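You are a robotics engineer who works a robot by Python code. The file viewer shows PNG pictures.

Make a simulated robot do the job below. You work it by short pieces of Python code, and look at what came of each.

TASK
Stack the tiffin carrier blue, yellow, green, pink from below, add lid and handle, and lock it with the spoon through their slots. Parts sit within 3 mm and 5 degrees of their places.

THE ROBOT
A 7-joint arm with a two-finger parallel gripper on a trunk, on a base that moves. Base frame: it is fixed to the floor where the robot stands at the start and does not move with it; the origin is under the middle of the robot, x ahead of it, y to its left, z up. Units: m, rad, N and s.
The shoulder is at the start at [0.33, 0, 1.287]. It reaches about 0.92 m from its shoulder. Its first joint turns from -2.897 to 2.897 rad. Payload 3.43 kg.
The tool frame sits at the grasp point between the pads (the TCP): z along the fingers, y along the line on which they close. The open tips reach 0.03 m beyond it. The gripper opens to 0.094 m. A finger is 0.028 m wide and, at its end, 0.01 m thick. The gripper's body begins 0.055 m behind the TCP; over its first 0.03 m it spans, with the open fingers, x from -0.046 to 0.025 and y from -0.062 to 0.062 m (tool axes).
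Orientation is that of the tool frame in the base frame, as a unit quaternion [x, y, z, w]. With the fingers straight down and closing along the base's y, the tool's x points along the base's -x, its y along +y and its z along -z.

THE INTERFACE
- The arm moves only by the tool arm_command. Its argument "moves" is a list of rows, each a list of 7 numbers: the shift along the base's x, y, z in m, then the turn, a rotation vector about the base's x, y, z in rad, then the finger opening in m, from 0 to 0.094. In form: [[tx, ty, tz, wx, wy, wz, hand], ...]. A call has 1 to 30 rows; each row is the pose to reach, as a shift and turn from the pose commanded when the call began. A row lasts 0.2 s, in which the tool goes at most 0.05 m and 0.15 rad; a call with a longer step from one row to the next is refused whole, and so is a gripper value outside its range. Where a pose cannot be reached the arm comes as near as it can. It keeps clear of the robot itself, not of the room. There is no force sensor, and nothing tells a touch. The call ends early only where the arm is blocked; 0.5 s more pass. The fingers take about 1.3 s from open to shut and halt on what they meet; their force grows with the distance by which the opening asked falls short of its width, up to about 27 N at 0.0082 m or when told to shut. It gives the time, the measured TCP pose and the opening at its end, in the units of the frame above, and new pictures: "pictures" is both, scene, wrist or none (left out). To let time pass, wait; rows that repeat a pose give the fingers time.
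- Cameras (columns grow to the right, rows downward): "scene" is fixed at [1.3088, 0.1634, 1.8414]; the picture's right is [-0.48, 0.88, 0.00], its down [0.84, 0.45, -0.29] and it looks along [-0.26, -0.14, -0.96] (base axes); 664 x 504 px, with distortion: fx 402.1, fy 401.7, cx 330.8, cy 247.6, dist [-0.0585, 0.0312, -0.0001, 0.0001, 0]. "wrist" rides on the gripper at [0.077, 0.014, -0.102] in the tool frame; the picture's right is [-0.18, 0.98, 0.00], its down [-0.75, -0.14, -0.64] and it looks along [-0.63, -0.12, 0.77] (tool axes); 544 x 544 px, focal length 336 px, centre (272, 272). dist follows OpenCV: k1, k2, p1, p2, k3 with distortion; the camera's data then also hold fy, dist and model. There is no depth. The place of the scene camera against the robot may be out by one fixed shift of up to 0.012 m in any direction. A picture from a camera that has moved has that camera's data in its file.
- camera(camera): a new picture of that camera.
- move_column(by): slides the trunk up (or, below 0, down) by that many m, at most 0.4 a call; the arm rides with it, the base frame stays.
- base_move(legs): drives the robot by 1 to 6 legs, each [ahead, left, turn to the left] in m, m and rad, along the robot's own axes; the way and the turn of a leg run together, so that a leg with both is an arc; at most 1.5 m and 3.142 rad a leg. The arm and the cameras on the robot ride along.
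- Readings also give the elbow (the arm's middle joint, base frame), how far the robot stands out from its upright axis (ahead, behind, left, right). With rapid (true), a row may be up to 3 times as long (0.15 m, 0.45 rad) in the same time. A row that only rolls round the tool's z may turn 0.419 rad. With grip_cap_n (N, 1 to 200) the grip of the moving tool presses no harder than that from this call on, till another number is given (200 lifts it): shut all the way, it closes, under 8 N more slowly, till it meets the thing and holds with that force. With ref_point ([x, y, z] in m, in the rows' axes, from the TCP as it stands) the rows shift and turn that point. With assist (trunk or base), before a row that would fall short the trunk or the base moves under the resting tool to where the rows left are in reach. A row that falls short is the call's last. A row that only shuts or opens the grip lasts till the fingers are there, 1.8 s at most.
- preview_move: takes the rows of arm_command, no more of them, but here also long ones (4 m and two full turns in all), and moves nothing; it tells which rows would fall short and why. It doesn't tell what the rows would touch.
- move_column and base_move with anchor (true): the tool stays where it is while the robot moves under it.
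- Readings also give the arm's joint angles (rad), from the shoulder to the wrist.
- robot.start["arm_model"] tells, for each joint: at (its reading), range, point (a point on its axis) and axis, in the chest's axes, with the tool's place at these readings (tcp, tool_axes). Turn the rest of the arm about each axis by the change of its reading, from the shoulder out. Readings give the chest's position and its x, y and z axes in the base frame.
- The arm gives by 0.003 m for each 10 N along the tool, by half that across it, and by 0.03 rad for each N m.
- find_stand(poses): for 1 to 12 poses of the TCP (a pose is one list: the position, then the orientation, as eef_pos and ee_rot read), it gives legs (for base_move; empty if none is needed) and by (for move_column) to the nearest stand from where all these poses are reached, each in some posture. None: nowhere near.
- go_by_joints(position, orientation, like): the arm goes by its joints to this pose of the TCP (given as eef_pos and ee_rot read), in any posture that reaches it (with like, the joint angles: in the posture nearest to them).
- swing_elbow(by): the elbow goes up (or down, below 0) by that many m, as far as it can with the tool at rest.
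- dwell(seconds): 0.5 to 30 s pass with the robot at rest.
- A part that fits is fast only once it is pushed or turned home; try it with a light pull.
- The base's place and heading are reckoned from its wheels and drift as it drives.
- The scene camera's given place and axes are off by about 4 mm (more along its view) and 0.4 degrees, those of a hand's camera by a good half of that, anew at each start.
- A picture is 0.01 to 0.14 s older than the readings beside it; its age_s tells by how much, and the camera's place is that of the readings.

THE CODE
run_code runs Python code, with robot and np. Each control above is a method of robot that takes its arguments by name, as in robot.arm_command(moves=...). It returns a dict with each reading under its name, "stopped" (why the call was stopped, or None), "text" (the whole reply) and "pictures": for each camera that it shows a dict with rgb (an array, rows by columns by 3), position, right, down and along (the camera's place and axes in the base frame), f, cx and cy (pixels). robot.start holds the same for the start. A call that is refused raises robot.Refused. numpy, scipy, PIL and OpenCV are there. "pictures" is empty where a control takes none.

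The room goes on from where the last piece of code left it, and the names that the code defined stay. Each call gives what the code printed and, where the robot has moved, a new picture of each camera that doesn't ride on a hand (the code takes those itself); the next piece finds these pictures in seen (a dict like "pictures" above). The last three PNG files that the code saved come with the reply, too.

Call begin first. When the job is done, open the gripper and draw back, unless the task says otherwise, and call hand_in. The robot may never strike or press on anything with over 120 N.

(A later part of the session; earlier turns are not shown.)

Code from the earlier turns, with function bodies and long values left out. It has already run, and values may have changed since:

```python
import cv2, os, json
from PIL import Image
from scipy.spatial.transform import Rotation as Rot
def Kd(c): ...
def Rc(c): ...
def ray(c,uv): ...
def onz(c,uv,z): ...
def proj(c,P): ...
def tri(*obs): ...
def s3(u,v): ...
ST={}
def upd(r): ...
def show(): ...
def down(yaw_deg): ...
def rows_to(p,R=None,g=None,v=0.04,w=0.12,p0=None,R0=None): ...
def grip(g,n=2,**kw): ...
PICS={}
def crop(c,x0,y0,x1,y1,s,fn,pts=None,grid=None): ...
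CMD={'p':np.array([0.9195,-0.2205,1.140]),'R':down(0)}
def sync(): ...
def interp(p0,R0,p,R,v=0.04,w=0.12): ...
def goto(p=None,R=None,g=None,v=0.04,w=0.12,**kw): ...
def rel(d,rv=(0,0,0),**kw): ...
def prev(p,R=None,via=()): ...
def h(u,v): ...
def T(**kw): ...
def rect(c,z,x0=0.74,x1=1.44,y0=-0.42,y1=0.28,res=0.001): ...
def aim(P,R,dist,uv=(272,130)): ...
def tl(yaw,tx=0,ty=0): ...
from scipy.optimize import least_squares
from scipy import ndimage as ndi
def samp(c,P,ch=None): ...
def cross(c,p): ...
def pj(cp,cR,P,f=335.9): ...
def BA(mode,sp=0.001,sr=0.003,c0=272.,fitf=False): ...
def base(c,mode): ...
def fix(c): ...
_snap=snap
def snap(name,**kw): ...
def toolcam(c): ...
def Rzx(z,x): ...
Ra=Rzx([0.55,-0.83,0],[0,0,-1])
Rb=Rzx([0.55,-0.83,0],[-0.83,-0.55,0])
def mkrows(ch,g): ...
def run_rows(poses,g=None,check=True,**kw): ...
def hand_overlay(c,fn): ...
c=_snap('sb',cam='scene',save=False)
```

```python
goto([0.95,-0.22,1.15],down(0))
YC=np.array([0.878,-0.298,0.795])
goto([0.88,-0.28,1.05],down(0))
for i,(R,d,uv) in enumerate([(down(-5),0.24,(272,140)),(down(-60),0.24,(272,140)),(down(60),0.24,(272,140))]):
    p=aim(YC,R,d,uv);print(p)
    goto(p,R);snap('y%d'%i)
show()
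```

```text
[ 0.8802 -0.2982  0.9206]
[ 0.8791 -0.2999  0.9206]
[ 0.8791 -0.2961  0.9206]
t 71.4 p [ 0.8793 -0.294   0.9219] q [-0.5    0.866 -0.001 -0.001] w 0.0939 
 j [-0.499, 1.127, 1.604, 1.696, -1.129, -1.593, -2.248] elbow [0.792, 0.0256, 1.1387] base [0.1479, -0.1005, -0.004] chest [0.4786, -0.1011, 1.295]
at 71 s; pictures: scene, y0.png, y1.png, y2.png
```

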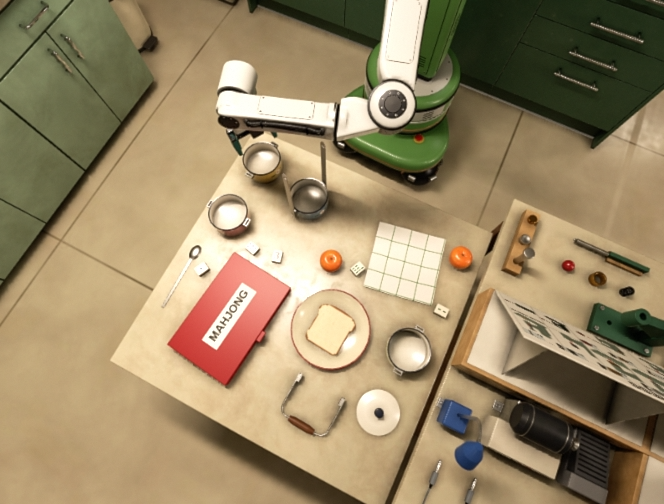

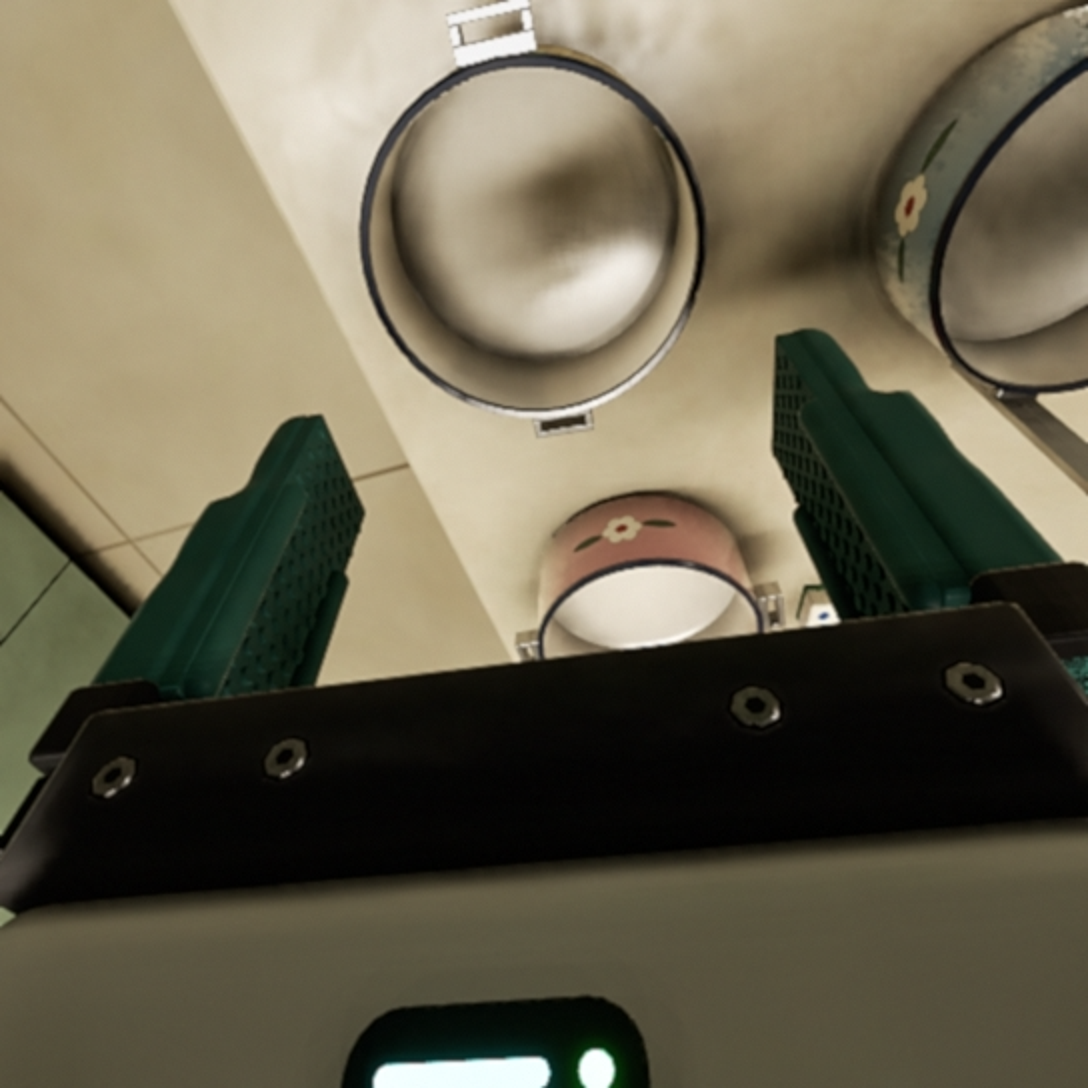

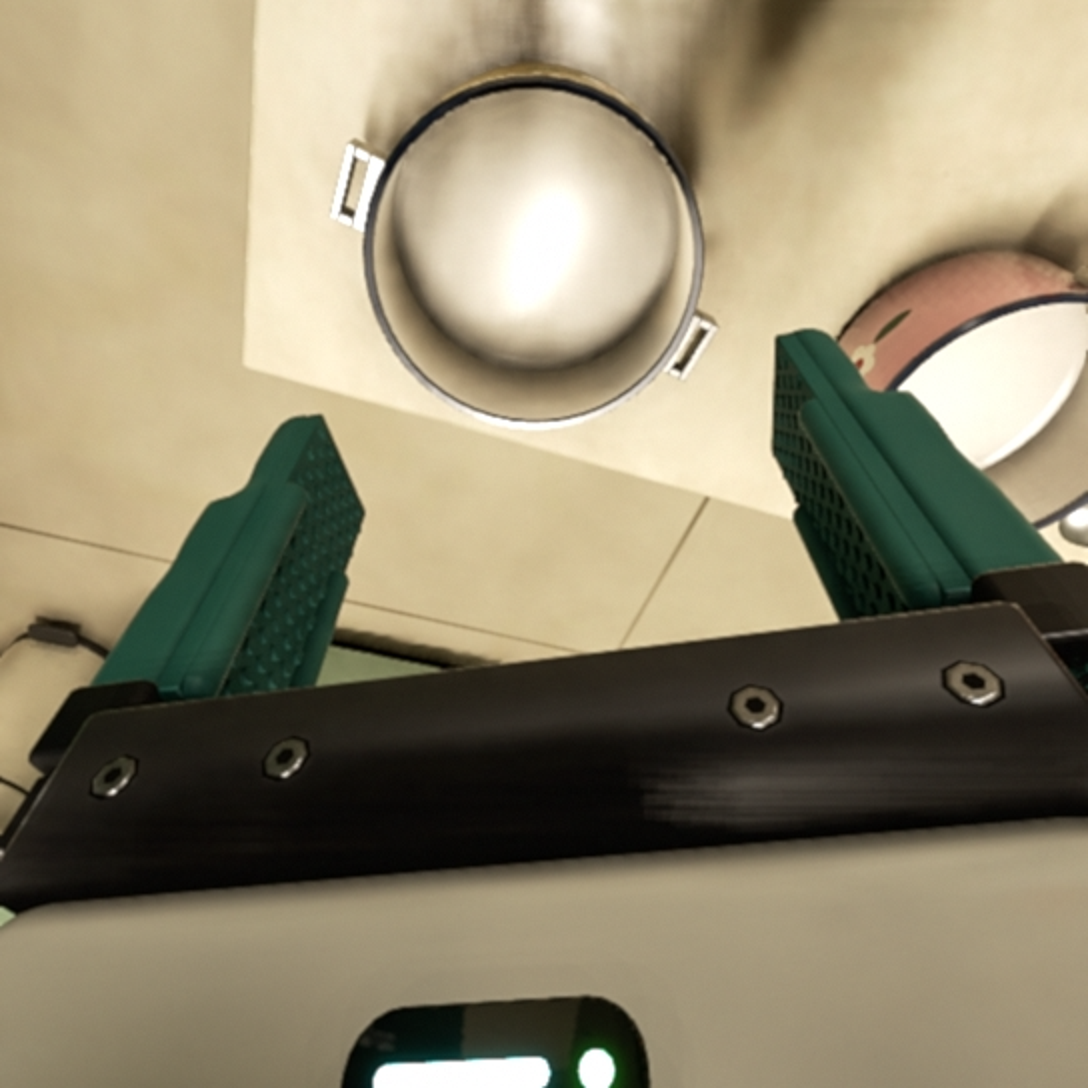

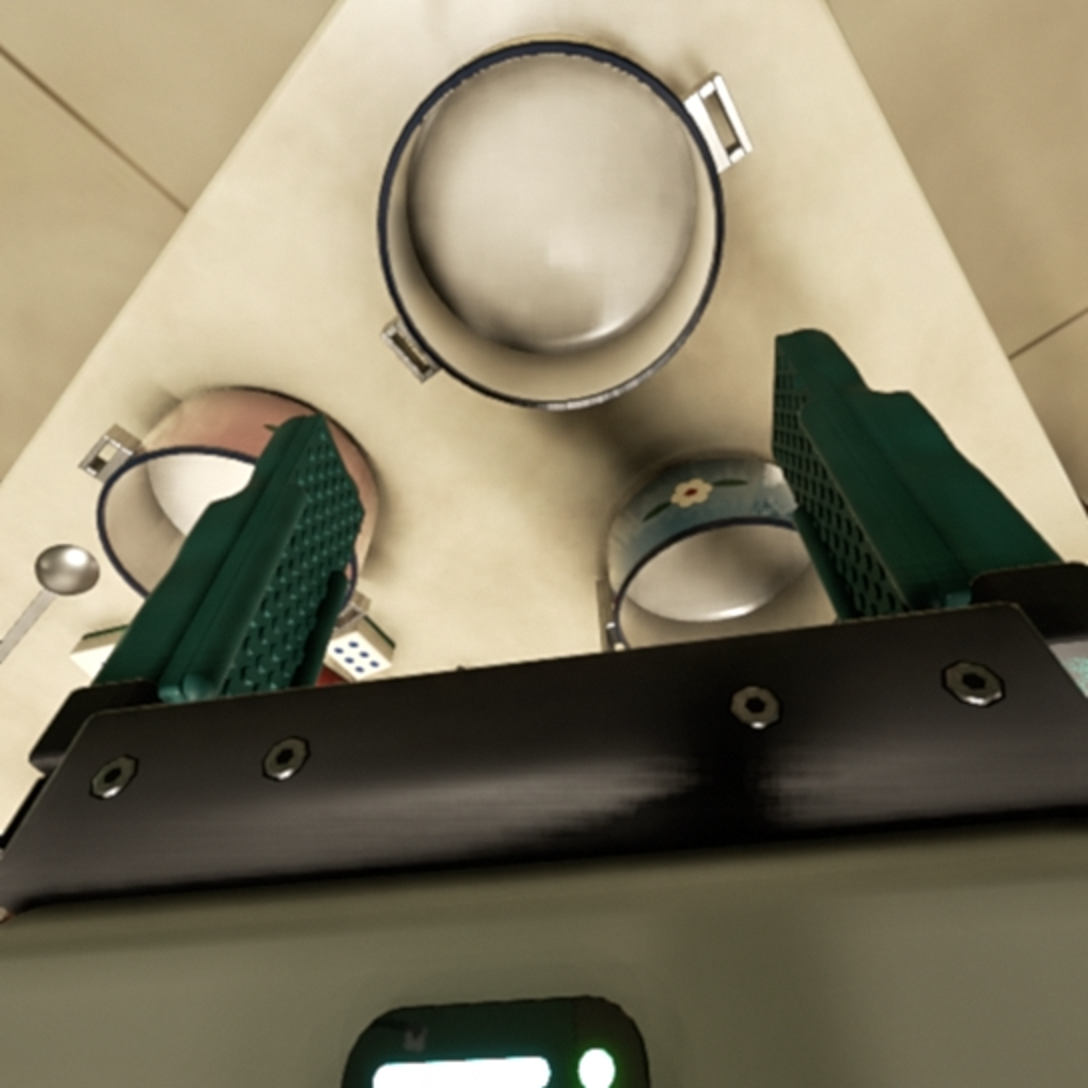

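```python
AM=robot.start['arm_model']
def fk(q,chest=None,axes=None):
    r=ST['r'];chest=np.array(r['chest position'] if chest is None else chest);axes=np.array(r['chest axes'] if axes is None else axes)
    Rm=np.eye(3);t=np.zeros(3);pts=[];axs=[]
    for i in range(7):
        p=Rm@np.array(AM['point'][i])+t;a=Rm@np.array(AM['axis'][i]);a/=np.linalg.norm(a)
        pts.append(p);axs.append(a)
        Ri=Rot.from_rotvec(a*(q[i]-AM['at'][i])).as_matrix();Rm=Ri@Rm;t=Ri@(t-p)+p
    tcp=Rm@np.array(AM['tcp'])+t
    M=axes.T
    return np.array(pts)@M.T+chest,np.array(axs)@M.T,M@tcp+chest,M@Rm@np.array(AM['tool_axes']).T
pts,axs,tcp,Rt=fk(ST['r']['joint angles']);print(pts,axs,tcp,ST['p'])
r=upd(robot.swing_elbow(by=0.25));print(r['text'])
pts,axs,tcp,Rt=fk(ST['r']['joint angles']);print(pts,axs,tcp,ST['p'])
def grip_mask():
    m=np.zeros((544,544),np.uint8)
    cv2.fillPoly(m,[np.array([[0,544],[0,365],[30,335],[100,245],[140,203],[165,203],[186,258],[177,290],[163,338],[416,305],[393,255],[383,228],[384,163],[412,160],[437,191],[458,192],[544,285],[544,544]])],1)
    return m
GM=grip_mask()
def rim_pts(c,ctr,Rr,r,mask=GM,win=6,n=120,thr=25):
    th=np.linspace(0,2*np.pi,n,endpoint=False)
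    U=np.c_[np.cos(th),np.sin(th),0*th]
    uv=proj(c,ctr+Rr.apply(U*r));uv2=proj(c,ctr+Rr.apply(Rot.from_rotvec([0,0,.01]).apply(U)*r))
    tg=uv2-uv;nr=np.c_[tg[:,1],-tg[:,0]];nr/=np.linalg.norm(nr,axis=1)[:,None]
    im=c['rgb'][...,:2].astype(np.float32).mean(2);s=np.arange(-win,win+.01,.25);out=[]
    for k in range(n):
        P=uv[k]+s[:,None]*nr[k]
        if P.min()<1 or P.max()>min(im.shape)-2: continue
        if mask is not None and mask[P[:,1].astype(int),P[:,0].astype(int)].any(): continue
        pr=ndi.map_coordinates(im,[P[:,1],P[:,0]],order=1);j=pr.argmin()
        if j<4 or j>len(s)-5: continue
        top=min(pr[:j].max(),pr[j:].max())
        if top-pr[j]<thr or pr[j]>90: continue
        lv=pr[j]+0.5*(top-pr[j]);a=j;b=j
        while pr[a]<lv:a-=1
        while pr[b]<lv:b+=1
        sa=s[a]+.25*(pr[a]-lv)/(pr[a]-pr[a+1]);sb=s[b]-.25*(pr[b]-lv)/(pr[b]-pr[b-1])
        out.append((th[k],*(uv[k]+nr[k]*(sa+sb)/2),*nr[k]))
    return np.array(out).reshape(-1,5)
def fit_rim(cams,ctr,r,R0=Rot.identity(),free_r=True,tilt=False,mask=GM,wins=(9,6,6),zfix=False,verbose=True):
    x=np.r_[ctr,r,0,0].astype(float)
    for win in wins:
        E=[rim_pts(c,x[:3],Rot.from_rotvec([x[4],x[5],0])*R0,x[3],mask,win) for c in cams]
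        def res(x):
            Rr=Rot.from_rotvec([x[4],x[5],0])*R0;o=[]
            for c,e in zip(cams,E):
                if len(e)==0: continue
                uv=proj(c,x[:3]+Rr.apply(np.c_[np.cos(e[:,0]),np.sin(e[:,0]),0*e[:,0]]*x[3]))
                o.append(((uv-e[:,1:3])*e[:,3:5]).sum(1))
            return np.r_[np.concatenate(o),(x[3]-r)*(0 if free_r else 1e6),x[4:6]*(1 if tilt else 1e5),(x[2]-ctr[2])*(1e6 if zfix else 0)]
        s=least_squares(res,x,loss='soft_l1',f_scale=.5,x_scale=[.001]*4+[.01]*2);x=s.x
    if verbose: print('rim',x,'n',[len(e) for e in E],'mad',np.median(abs(s.fun)))
    return x
xy=fit_rim([PICS[n] for n in ['y0','y1','y2','v1','v5']],[0.876,-0.300,0.795],0.054)
xb=fit_rim([PICS[n] for n in ['y0','y2','v1','v2','v3','v4','v5']],[0.914,-0.119,0.795],0.054)
xp=fit_rim([PICS[n] for n in ['y0','y1','y2','v1','v2','v3','v4','v5']],[1.066,-0.297,0.795],0.054)
```

```text
[[ 0.4784 -0.1013  1.3953]
 [ 0.4784 -0.1013  1.2953]
 [ 0.5669 -0.0536  1.2475]
 [ 0.7907  0.0244  1.1349]
 [ 0.8602 -0.062   1.1213]
 [ 0.8801 -0.2939  1.1267]
 [ 0.88   -0.2941  1.0567]] [[-0.0001  0.0001 -1.    ]
 [ 0.4744 -0.8803 -0.0001]
 [ 0.795   0.4286 -0.4293]
 [-0.3935 -0.1743 -0.9027]
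 [ 0.3589 -0.9331  0.0238]
 [-0.9334 -0.3589  0.0025]
 [-0.0018 -0.0024 -1.    ]] [ 0.8797 -0.2944  0.9217] [ 0.8793 -0.294   0.9219]
clock: 73.6
eef_pos: [0.8794, -0.2952, 0.9212]
ee_rot: [-0.499, 0.867, -0.002, 0.0]
width: 0.0939
joint angles: [-0.099, 1.881, 2.519, 1.686, -1.941, -0.635, -2.286]
elbow: [0.8427, -0.0877, 1.3836]
trunk travel left (down, up): [-0.492, 0.118]
robot x, y, heading: [0.1479, -0.1005, -0.004]
stands out: [0.844, 0.45, 0.348, 0.348]
chest position: [0.4779, -0.1013, 1.2988]
chest axes: [[1.0, -0.0047, -0.0001], [0.0047, 1.0, 0.0001], [0.0001, -0.0001, 1.0]]
[[ 0.4777 -0.1015  1.3991]
 [ 0.4777 -0.1015  1.2991]
 [ 0.5833 -0.0916  1.333 ]
 [ 0.8407 -0.0892  1.3833]
 [ 0.8975 -0.1476  1.3068]
 [ 0.879  -0.2945  1.1271]
 [ 0.879  -0.2947  1.0571]] [[ 0.      0.0002 -1.    ]
 [ 0.0942 -0.9956 -0.0002]
 [ 0.948   0.0897  0.3054]
 [ 0.1008  0.8256 -0.5552]
 [ 0.191  -0.5638 -0.8036]
 [-0.9467 -0.3221  0.001 ]
 [-0.0001 -0.0027 -1.    ]] [ 0.8789 -0.295   0.9221] [ 0.8794 -0.2952  0.9212]
rim [ 0.8738 -0.3001  0.7942  0.054   0.      0.    ] n [92, 48, 101, 68, 36] mad 0.6064667822552166
rim [ 0.9152 -0.119   0.7935  0.0545 -0.     -0.    ] n [52, 41, 51, 66, 71, 106, 26] mad 0.4214779566460948
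rim [ 1.0652 -0.2957  0.7935  0.0539  0.      0.    ] n [56, 26, 41, 30, 45, 62, 38, 29] mad 0.4660504304352098
at 74 s; pictures: scene
```

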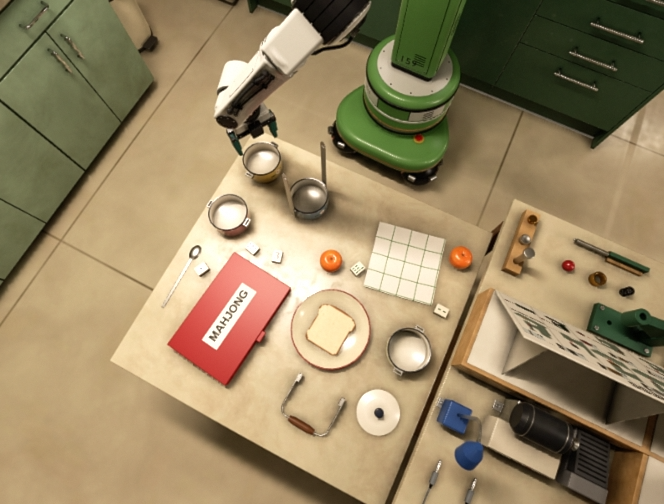

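```python
def patch(c,O,ex,ey,hx,hy,res=0.0001,tick=0.005,marks=True):
    # image: columns along ex, rows along ey, centre O
    a=np.arange(-hx,hx+1e-9,res);b=np.arange(-hy,hy+1e-9,res)
    P=np.array(O)+a[None,:,None]*np.array(ex)+b[:,None,None]*np.array(ey)
    q=(P.reshape(-1,3)-c['position'])@Rc(c)
    uv=proj(c,P.reshape(-1,3)) if 'dist' in c else q[:,:2]/q[:,2:]*c['f']+[c['cx'],c['cy']]
    uv=uv.reshape(len(b),len(a),2).astype(np.float32)
    im=cv2.remap(c['rgb'],uv[...,0],uv[...,1],cv2.INTER_CUBIC)
    if marks:
        for i in np.arange(-np.floor(hx/tick),np.floor(hx/tick)+1):
            for j in np.arange(-np.floor(hy/tick),np.floor(hy/tick)+1):
                cv2.circle(im,(int(round((i*tick+hx)/res)),int(round((j*tick+hy)/res))),2 if (i==0 or j==0) else 1,(255,0,0) if (i==0 or j==0) else (0,0,255),-1)
    return im
def uv_(a): a=np.radians(a);return np.array([np.cos(a),np.sin(a),0]),np.array([-np.sin(a),np.cos(a),0])
def ears(cams,ctr,yaw,z,fn='a.png',re=0.0615):
    s,n=uv_(yaw);O=np.array([ctr[0],ctr[1],z])
    Image.fromarray(np.vstack([np.hstack([patch(c,O+sg*re*s,n,s,.017,.012) for c in cams]) for sg in (-1,1)])).save(fn)
ears([PICS[n] for n in ['y0','y1','y2','v1']],xy,-5,0.790)
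print(T(y0=(447,16),y1=(331,215),y2=(717,73)))
print(T(y0=(529,0),y1=(354,140),y2=(752,149)))
print(T(y0=(537,436),y1=(684,379),y2=(381,334)))
print(T(y0=(593,431),y1=(718,325),y2=(421,382)))
```

```text
(array([ 0.8068, -0.305 ,  0.7888]), [array([-0.8, -0.3]), array([-0.1, -0.4]), array([-0.4,  0.7])])
(array([ 0.8095, -0.282 ,  0.7885]), [array([ 0.2, -0.9]), array([-1.5, -0.4]), array([-1.9,  1.2])])
(array([ 0.9381, -0.3175,  0.7906]), [array([-0.2, -0.2]), array([-0.5, -0.5]), array([-0.6,  0.7])])
(array([ 0.9408, -0.2955,  0.791 ]), [array([-0.2, -1.2]), array([0.3, 0.6]), array([-0.3,  0.8])])
at 74 s; pictures: a.png
```

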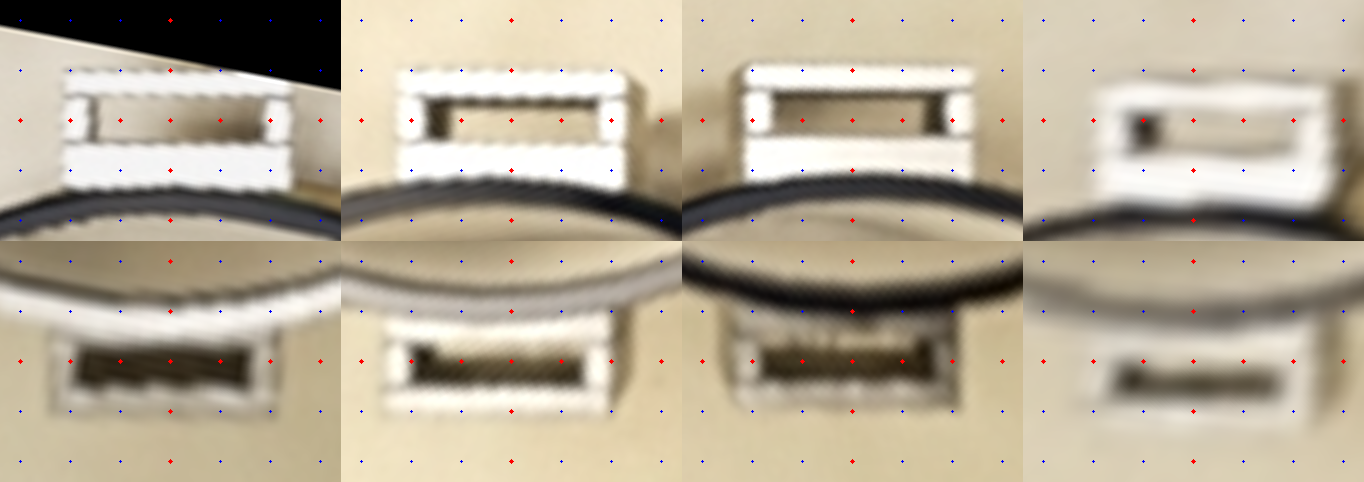

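```python
goto([0.88,-0.295,1.08],down(0));show()
CC=np.array([0.9145,-0.119,0]);s,n=uv_(-18)
goto(CC+n*0.053+[0,0,1.075],down(-18));snap('s0',save=False);show()
goto(CC-n*0.01+[0,0,1.075],down(72));snap('s1',save=False);show()
goto(CC-s*0.06+[0,0,1.075],down(-18));snap('s2',save=False);show()
goto(CC+n*0.01+[0,0,1.075],down(-108));snap('s3',save=False);show()
Image.fromarray(np.vstack([np.hstack([cv2.resize(PICS['s%d'%(2*j+i)]['rgb'][:360],None,fx=1.5,fy=1.5,interpolation=cv2.INTER_CUBIC) for i in range(2)]) for j in range(2)])).save('a.png')
```

```text
t 75.9 p [ 0.8813 -0.2929  1.0811] q [ 0.005  1.    -0.001 -0.003] w 0.0939 
 j [-0.408, 1.918, 1.944, 1.792, -1.861, -1.148, -1.251] elbow [0.8164, 0.007, 1.4125] base [0.1479, -0.1005, -0.004] chest [0.4783, -0.1014, 1.2976]
t 79.9 p [ 0.9339 -0.0694  1.0746] q [ 0.1581  0.9874 -0.004   0.    ] w 0.0939 
 j [-0.976, 1.426, 1.489, 1.758, -1.449, -1.672, -0.457] elbow [0.7173, 0.1813, 1.2484] base [0.1479, -0.1005, -0.004] chest [0.4782, -0.1008, 1.3001]
t 84.3 p [ 0.9112 -0.1264  1.0751] q [-0.5861  0.8102  0.      0.003 ] w 0.0939 
 j [-0.873, 1.407, 1.473, 1.838, -1.431, -1.707, -2.206] elbow [0.7452, 0.1541, 1.2408] base [0.1479, -0.1005, -0.004] chest [0.4777, -0.1, 1.297]
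t 88.1 p [ 0.8591 -0.0983  1.0753] q [ 0.1581  0.9874 -0.003   0.    ] w 0.0939 
 j [-1.023, 1.435, 1.518, 2.021, -1.477, -1.672, -0.675] elbow [0.703, 0.19, 1.2496] base [0.1479, -0.1005, -0.004] chest [0.4777, -0.1, 1.2971]
t 92.1 p [ 0.919  -0.1073  1.076 ] q [ 0.8102  0.5861 -0.001  -0.003 ] w 0.0939 
 j [-0.906, 1.457, 1.503, 1.805, -1.478, -1.669, 0.993] elbow [0.736, 0.1648, 1.2559] base [0.1479, -0.1005, -0.004] chest [0.4796, -0.1008, 1.294]
at 92 s; pictures: scene, a.png
```

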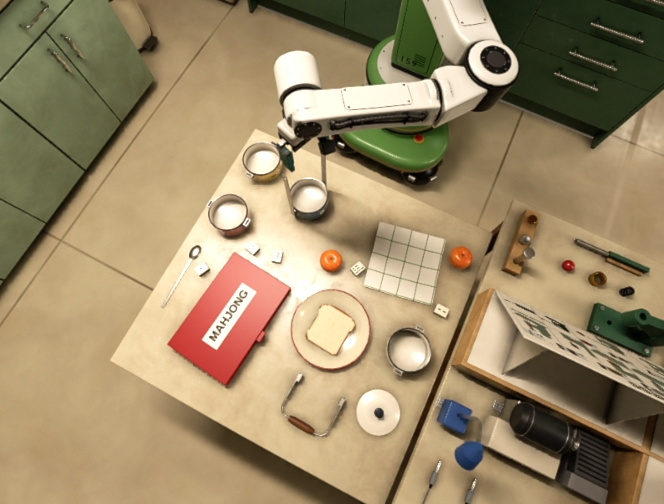

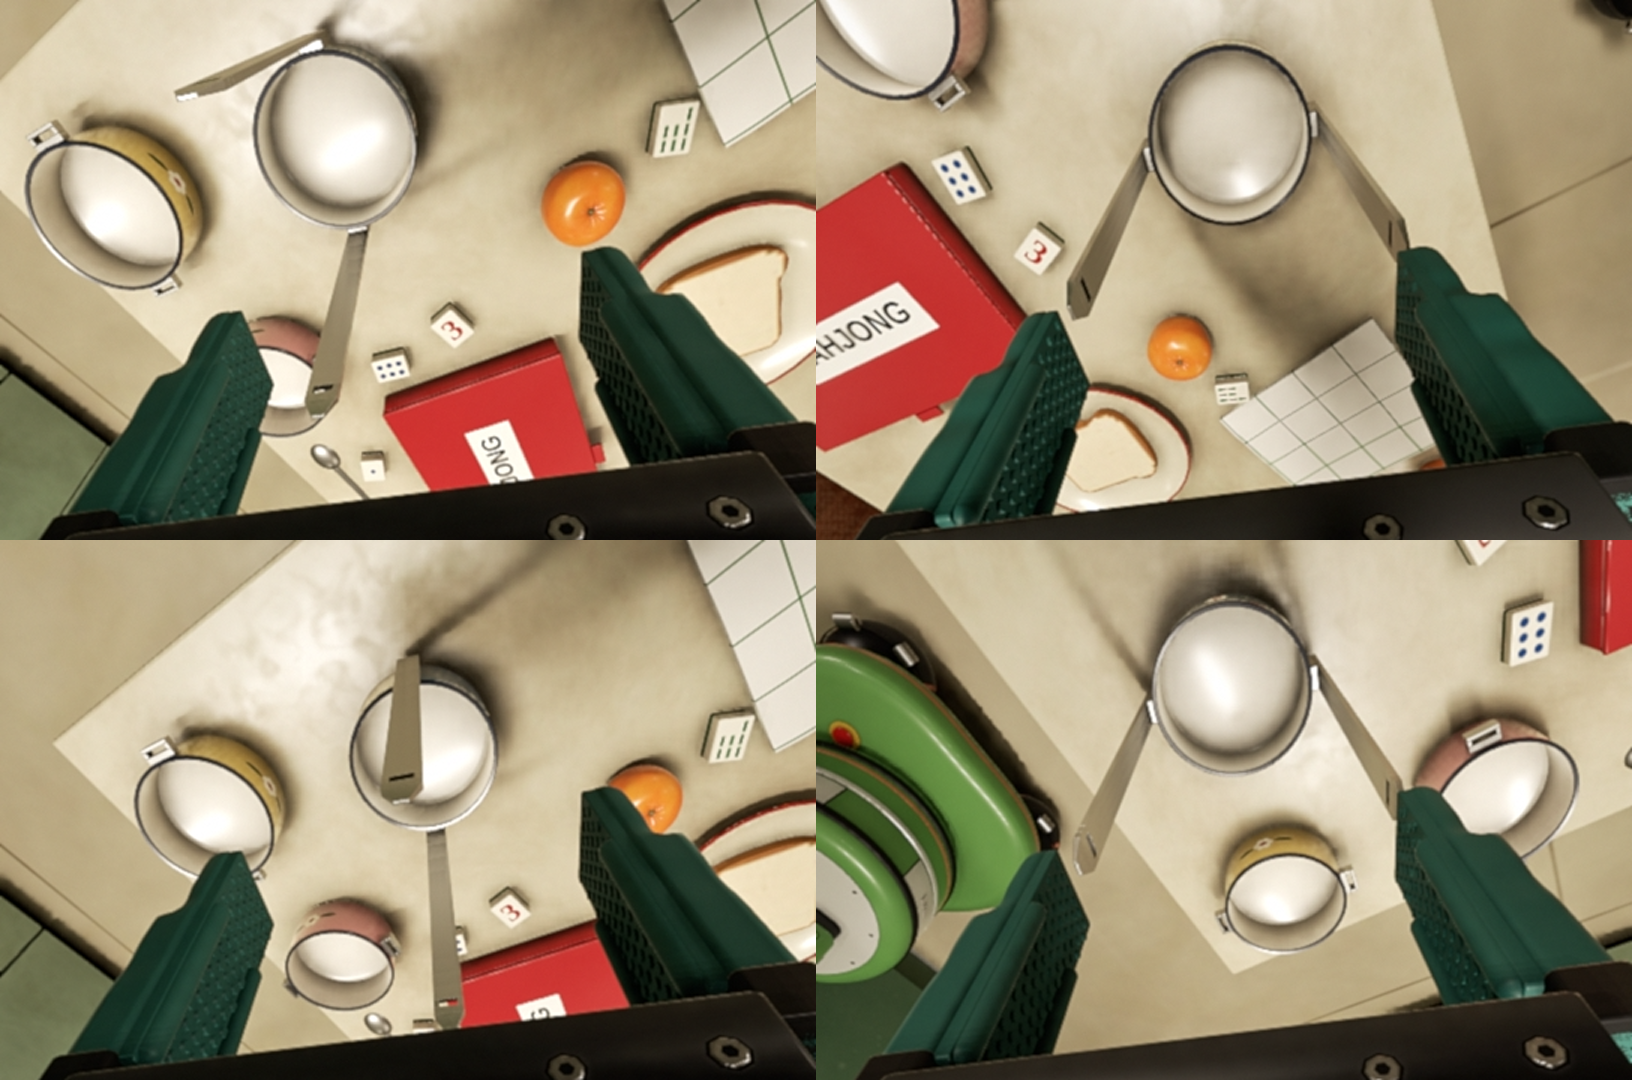

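```python
Z=np.array([0,0,1.])
def straps(cams,ctr,yaw,z=0.995,fn='a.png',rs=0.0617,t=0.001,hy=.02):
    s,n=uv_(yaw);O=np.array([ctr[0],ctr[1],z]);rows=[]
    for sg in (-1,1):
        row=[]
        for c in cams:
            q=O+sg*rs*s; side=np.sign((c['position']-q)@s)
            row.append(patch(c,q+side*t*s,n,-Z,.014,hy,res=0.000125))
        rows.append(np.hstack(row))
    Image.fromarray(np.vstack(rows)).save(fn)
straps([PICS[k] for k in ['s0','s1','s2','s3','v3','v4','v5']],[0.9145,-0.119],-18)
```

```text
at 92 s; pictures: a.png
```

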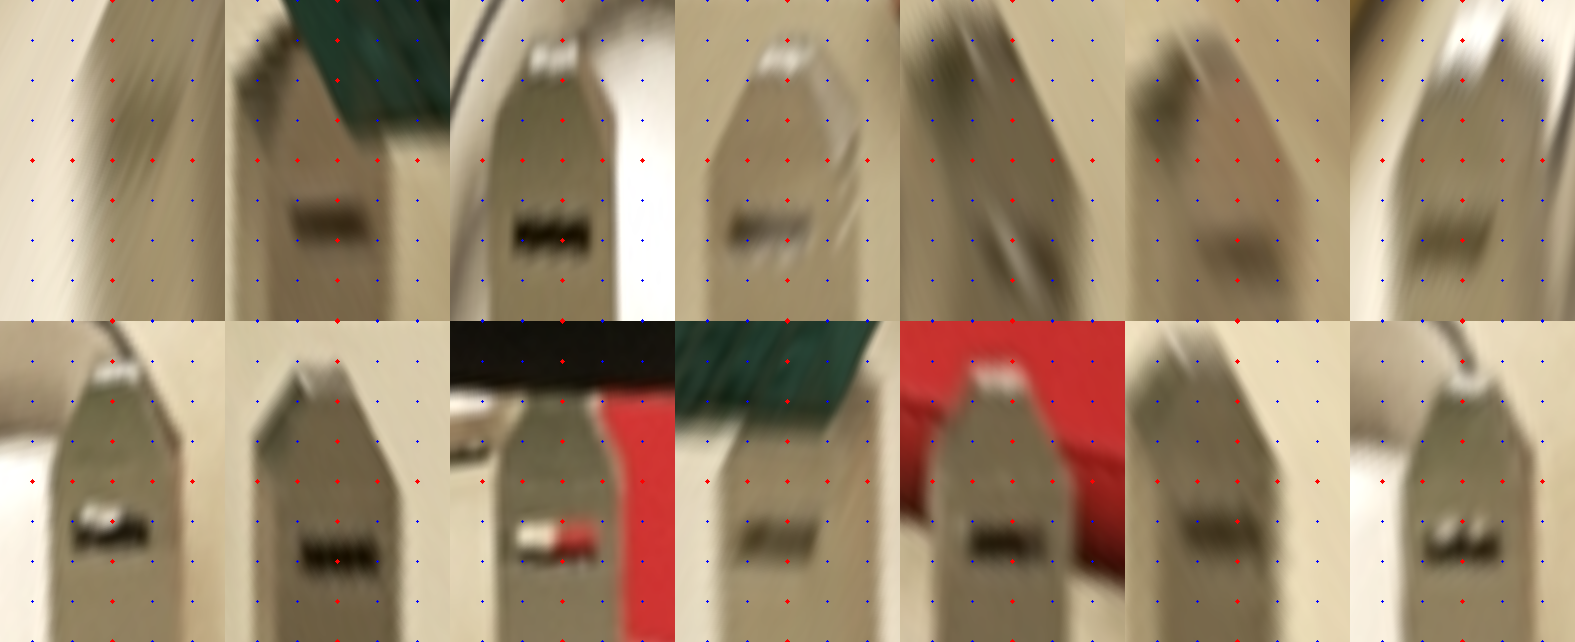

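```python
CAR=dict(c=np.array([0.9147,-0.1196,0]),yaw=-17.8)
def segd(P,a,b):
    t=np.clip(((P-a)@(b-a))/((b-a)@(b-a)),0,1);return np.linalg.norm(P-(a+t[:,None]*(b-a)),axis=1).min()
def clear(top=1.008,q=None):
    pts,axs,tcp,Rt=fk(ST['r']['joint angles'] if q is None else q);s,n=uv_(CAR['yaw'])
    P=np.array([CAR['c']+sg*0.062*s+k*0.008*n+Z*z for sg in (-1,1) for k in (-1,1) for z in np.arange(0.8,top+.001,0.008)])
    w=pts[5];a6=axs[5]
    side=np.sign((pts[4]-w)@a6) if abs((pts[4]-w)@a6)>0.01 else 0
    d=dict(upper=segd(P,pts[1],pts[3])-.06,fore=min(segd(P,pts[3],pts[4]),segd(P,pts[4],w))-.06,hp=segd(P,w,w+.07*a6)-.045,hm=segd(P,w,w-.07*a6)-.045,fp=segd(P,pts[4],w+.07*a6)-.045,fm=segd(P,pts[4],w-.07*a6)-.045)
    print('clear',{k:round(float(v),3) for k,v in d.items()},'elbow',pts[3],'a6',a6,'j',ST['r']['joint angles'])
def elbow_up(by=0.2):
    r=upd(robot.swing_elbow(by=by))
    print('swing: err',ST['p']-CMD['p'],(ST['R']*CMD['R'].inv()).as_rotvec())
clear()
s,n=uv_(-5.6);GY=np.array([0.8738,-0.3001,0])+n*0.053
goto(GY+Z*1.075,down(-5.6),g=0.03)
elbow_up(0.2);clear()
goto(GY+Z*0.95);clear()
elbow_up(0.1);clear()
goto(GY+Z*0.86);clear()
c=snap('g0')
```

```text
clear {'upper': 0.309, 'fore': 0.214, 'hp': 0.232, 'hm': 0.233, 'fp': 0.223, 'fm': 0.236} elbow [0.7377 0.165  1.2547] a6 [-0.7805 -0.6251  0.0025] j [-0.906, 1.457, 1.503, 1.805, -1.478, -1.669, 0.993]
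swing: err [0.0002 0.001  0.0007] [-0.002   0.0001 -0.0063]
clear {'upper': 0.366, 'fore': 0.246, 'hp': 0.261, 'hm': 0.24, 'fp': 0.276, 'fm': 0.24} elbow [0.7957 0.0304 1.4399] a6 [-0.9242 -0.3819  0.0018] j [-0.497, 2.011, 2.035, 1.873, -1.913, -1.03, -1.075]
clear {'upper': 0.284, 'fore': 0.141, 'hp': 0.158, 'hm': 0.127, 'fp': 0.163, 'fm': 0.127} elbow [0.8259 0.027  1.3322] a6 [-0.9606 -0.2779  0.0002] j [-0.443, 1.728, 2.122, 1.787, -1.621, -0.998, -1.183]
swing: err [-0.0027 -0.0006 -0.0011] [-0.002   0.0001 -0.0063]
clear {'upper': 0.339, 'fore': 0.143, 'hp': 0.158, 'hm': 0.123, 'fp': 0.182, 'fm': 0.123} elbow [ 0.8254 -0.0552  1.4205] a6 [-0.9166 -0.3999 -0.0006] j [-0.195, 2.002, 2.546, 1.808, -1.993, -0.59, -1.054]
clear {'upper': 0.249, 'fore': 0.083, 'hp': 0.103, 'hm': 0.057, 'fp': 0.105, 'fm': 0.057} elbow [ 0.8436 -0.0268  1.3101] a6 [-0.9592 -0.2828  0.0039] j [-0.271, 1.689, 2.417, 1.649, -1.667, -0.721, -1.18]
at 102 s; pictures: scene, g0.png
```

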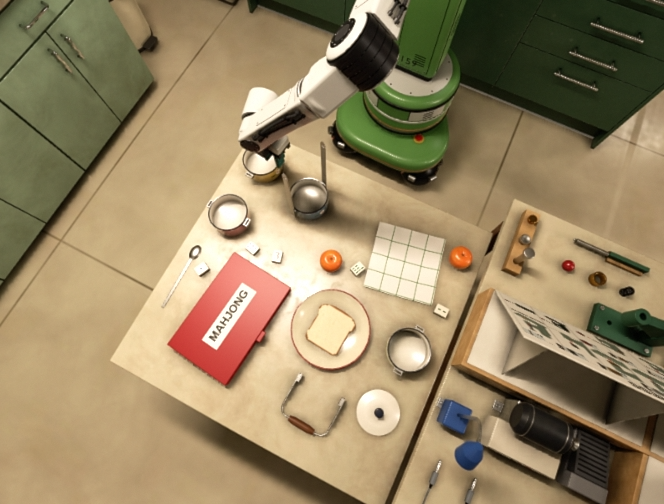

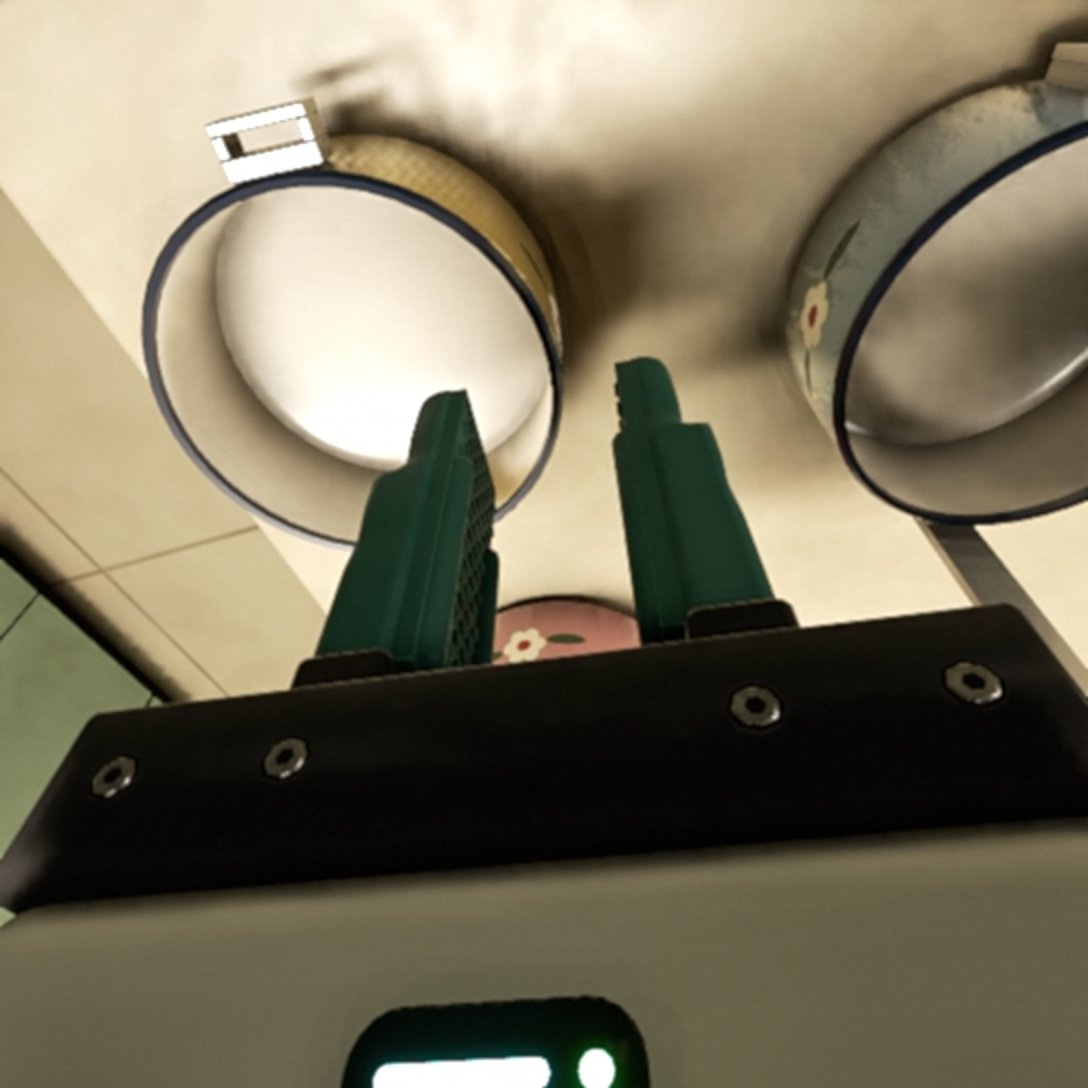

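```python
def poseerr(c): print('true-cmd',c['P']-c['cp'],(c['R']*c['cR'].inv()).as_rotvec())
for k in ['y0','y1','y2','s0','s1','s2','s3','g0']: poseerr(PICS[k])
c=PICS['g0']
def gmask(w):
    m=np.zeros((544,544),np.uint8);tc=toolcam(PICS['g0'])
    cv2.fillPoly(m,[np.array([[0,544],[0,365],[45,352],[510,296],[544,296],[544,544]])],1)
    for sg in (-1,1):
        for (z0,z1,th) in [(0.031,-0.005,0.012),(0.003,-0.058,0.019)]:
            P=np.array([[x,sg*(w/2+y),z] for x in (-.016,.016) for y in (-.001,th) for z in (z0,z1)])
            cv2.fillConvexPoly(m,cv2.convexHull(proj(tc,P).astype(np.int32)),1)
    return m
x=fit_rim([c],[0.8738,-0.3001,0.794],0.054,free_r=False,mask=gmask(c['w']))
elbow_up(0.05)
goto(GY+Z*0.82,v=0.02);clear()
goto(GY+Z*0.798,v=0.01);clear()
c=snap('g1');poseerr(c)
x=fit_rim([c],[0.8738,-0.3001,0.794],0.054,free_r=False,mask=gmask(c['w']))
ears([PICS['g0'],c],x,-5.6,0.789)
```

```text
true-cmd [0.0012 0.0017 0.0003] [-0.0035  0.0045 -0.0037]
true-cmd [ 0.0003 -0.0001  0.0007] [0.0015 0.0065 0.0004]
true-cmd [0.0004 0.0022 0.0013] [-0.0021  0.0004 -0.0016]
true-cmd [ 0.0022 -0.0003 -0.0008] [-0.0084  0.002  -0.0029]
true-cmd [ 0.0004  0.0019 -0.0004] [ 0.002  -0.0055 -0.0037]
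true-cmd [ 0.0014  0.0022 -0.0001] [-0.0064  0.002  -0.0035]
true-cmd [0.002  0.0029 0.0011] [ 0.003   0.0058 -0.0037]
true-cmd [-0.001   0.0012  0.0015] [-0.0022  0.0001 -0.0066]
rim [ 0.8741 -0.2995  0.7941  0.054   0.      0.    ] n [90] mad 0.2778043192728387
swing: err [-0.0018  0.0013  0.0011] [-0.002   0.0001 -0.0063]
clear {'upper': 0.216, 'fore': 0.06, 'hp': 0.093, 'hm': 0.041, 'fp': 0.079, 'fm': 0.036} elbow [ 0.8444 -0.0332  1.2775] a6 [-0.9585 -0.2851  0.0012] j [-0.255, 1.67, 2.443, 1.623, -1.665, -0.696, -1.178]
clear {'upper': 0.185, 'fore': 0.039, 'hp': 0.091, 'hm': 0.039, 'fp': 0.055, 'fm': 0.022} elbow [ 0.8424 -0.0212  1.2416] a6 [-0.9598 -0.2808  0.0032] j [-0.291, 1.58, 2.384, 1.581, -1.578, -0.756, -1.183]
true-cmd [-0.0007  0.0016  0.0015] [-0.002   0.0014 -0.006 ]
rim [ 0.8739 -0.2997  0.794   0.054   0.     -0.    ] n [72] mad 0.45107988911323293
at 105 s; pictures: scene, g1.png, a.png
```

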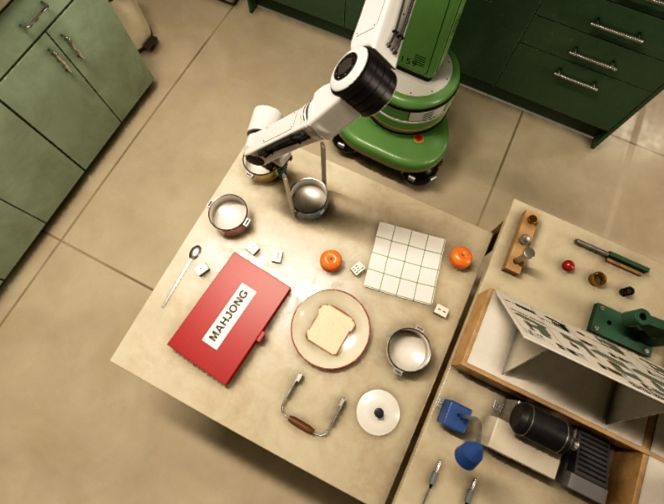

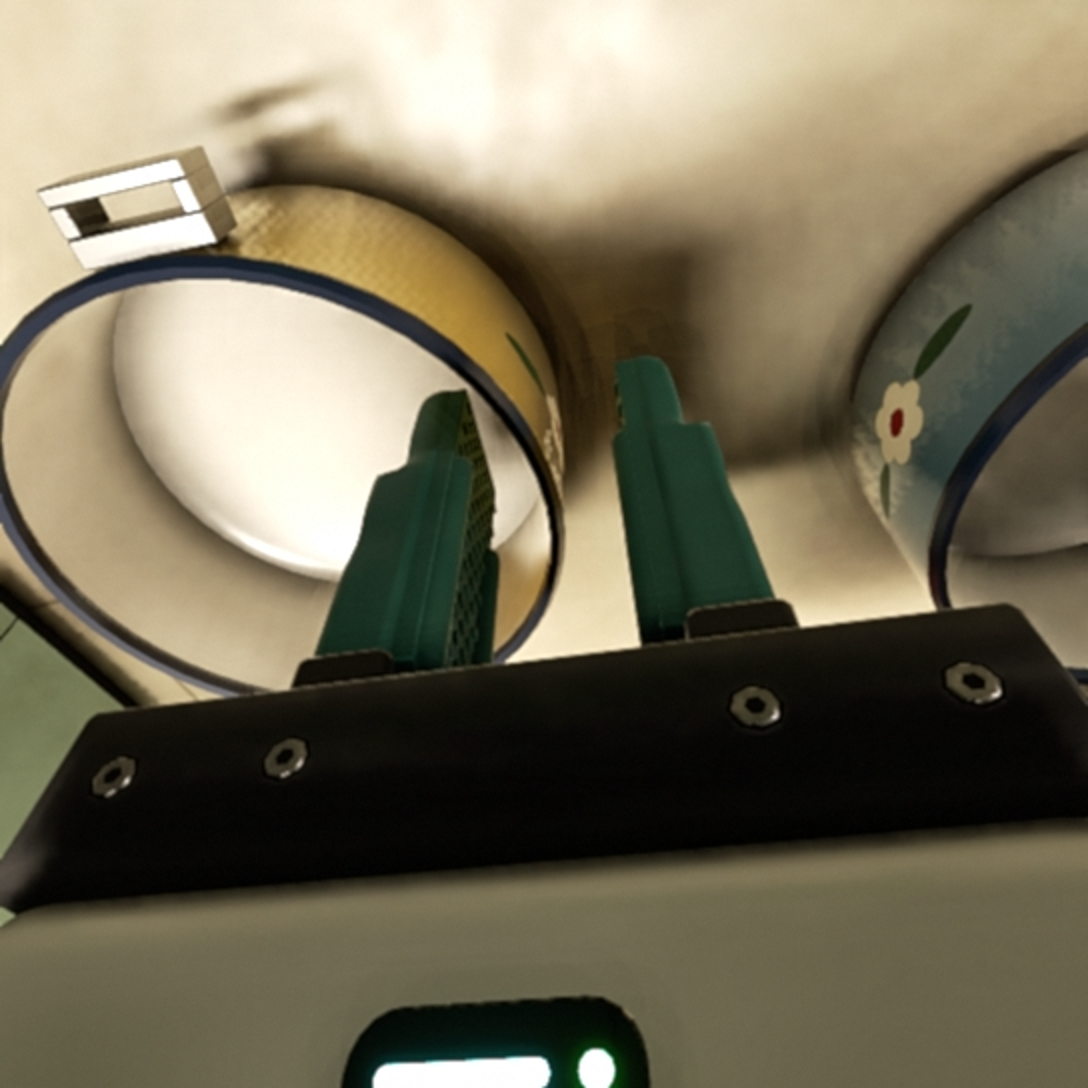

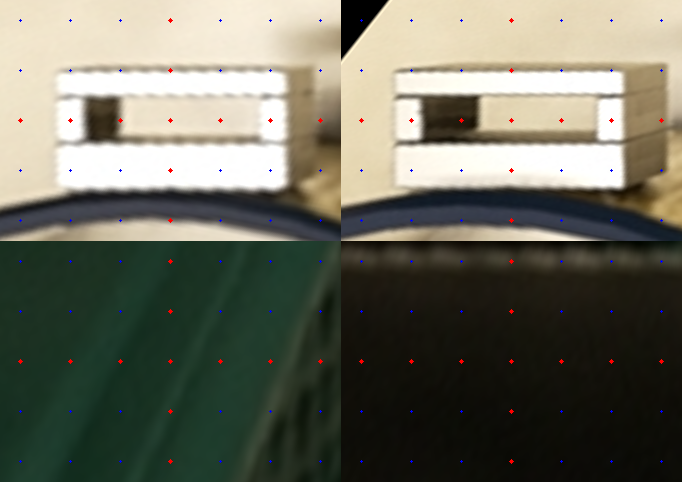

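```python
def recal(c,k=1.0):
    # adopt the observed pose as my notion of the commanded pose
    CMD['p']=CMD['p']+k*(c['P']-c['cp']);CMD['R']=Rot.from_rotvec(k*(c['R']*c['cR'].inv()).as_rotvec())*CMD['R']
recal(c,0.8)
goto(GY+[0,0.0004,0.798],down(-5.6))
grip(0.012);grip(0.0);print(ST['w'])
c=snap('g2',save=False);poseerr(c)
FLIP=Rot.from_quat([0,1,0,0])
def tin_in_hand(c,x0=(0,-0.053,0.004),fn='a.png',tilt=True):
    tc=toolcam(c)
    x=fit_rim([tc],np.array(x0),0.054,R0=FLIP,free_r=False,tilt=tilt,mask=gmask(max(c['w'],0.003)),wins=(12,9,9))
    Rr=Rot.from_rotvec([x[4],x[5],0])*FLIP
    ex,ey,ez=Rr.as_matrix().T
    im=patch(tc,x[:3]-ez*0.005-ex*0.0617,ey,ex,.017,.012,res=0.00005)
    if fn: Image.fromarray(im).save(fn)
    return x,im
x,i1=tin_in_hand(c,fn=None)
goto(GY+Z*0.84,v=0.015);clear()
c=snap('g3');x,i2=tin_in_hand(c,fn=None);print(ST['w'])
Image.fromarray(np.hstack([i1,i2])).save('a.png')
```

```text
0.0069
true-cmd [ 0.0009 -0.0009  0.0002] [-0.0012  0.002   0.0019]
rim [ 0.0001 -0.0524  0.0039  0.054  -0.0048 -0.0028] n [46] mad 0.1523701908409461
clear {'upper': 0.2, 'fore': 0.054, 'hp': 0.096, 'hm': 0.047, 'fp': 0.072, 'fm': 0.041} elbow [0.8315 0.0114 1.245 ] a6 [-0.958  -0.2869  0.0023] j [-0.393, 1.546, 2.22, 1.635, -1.494, -0.923, -1.185]
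rim [ 0.0003 -0.0514  0.0025  0.054  -0.0256 -0.0025] n [46] mad 0.13743511327608487
0.0069
at 110 s; pictures: scene, g3.png, a.png
```

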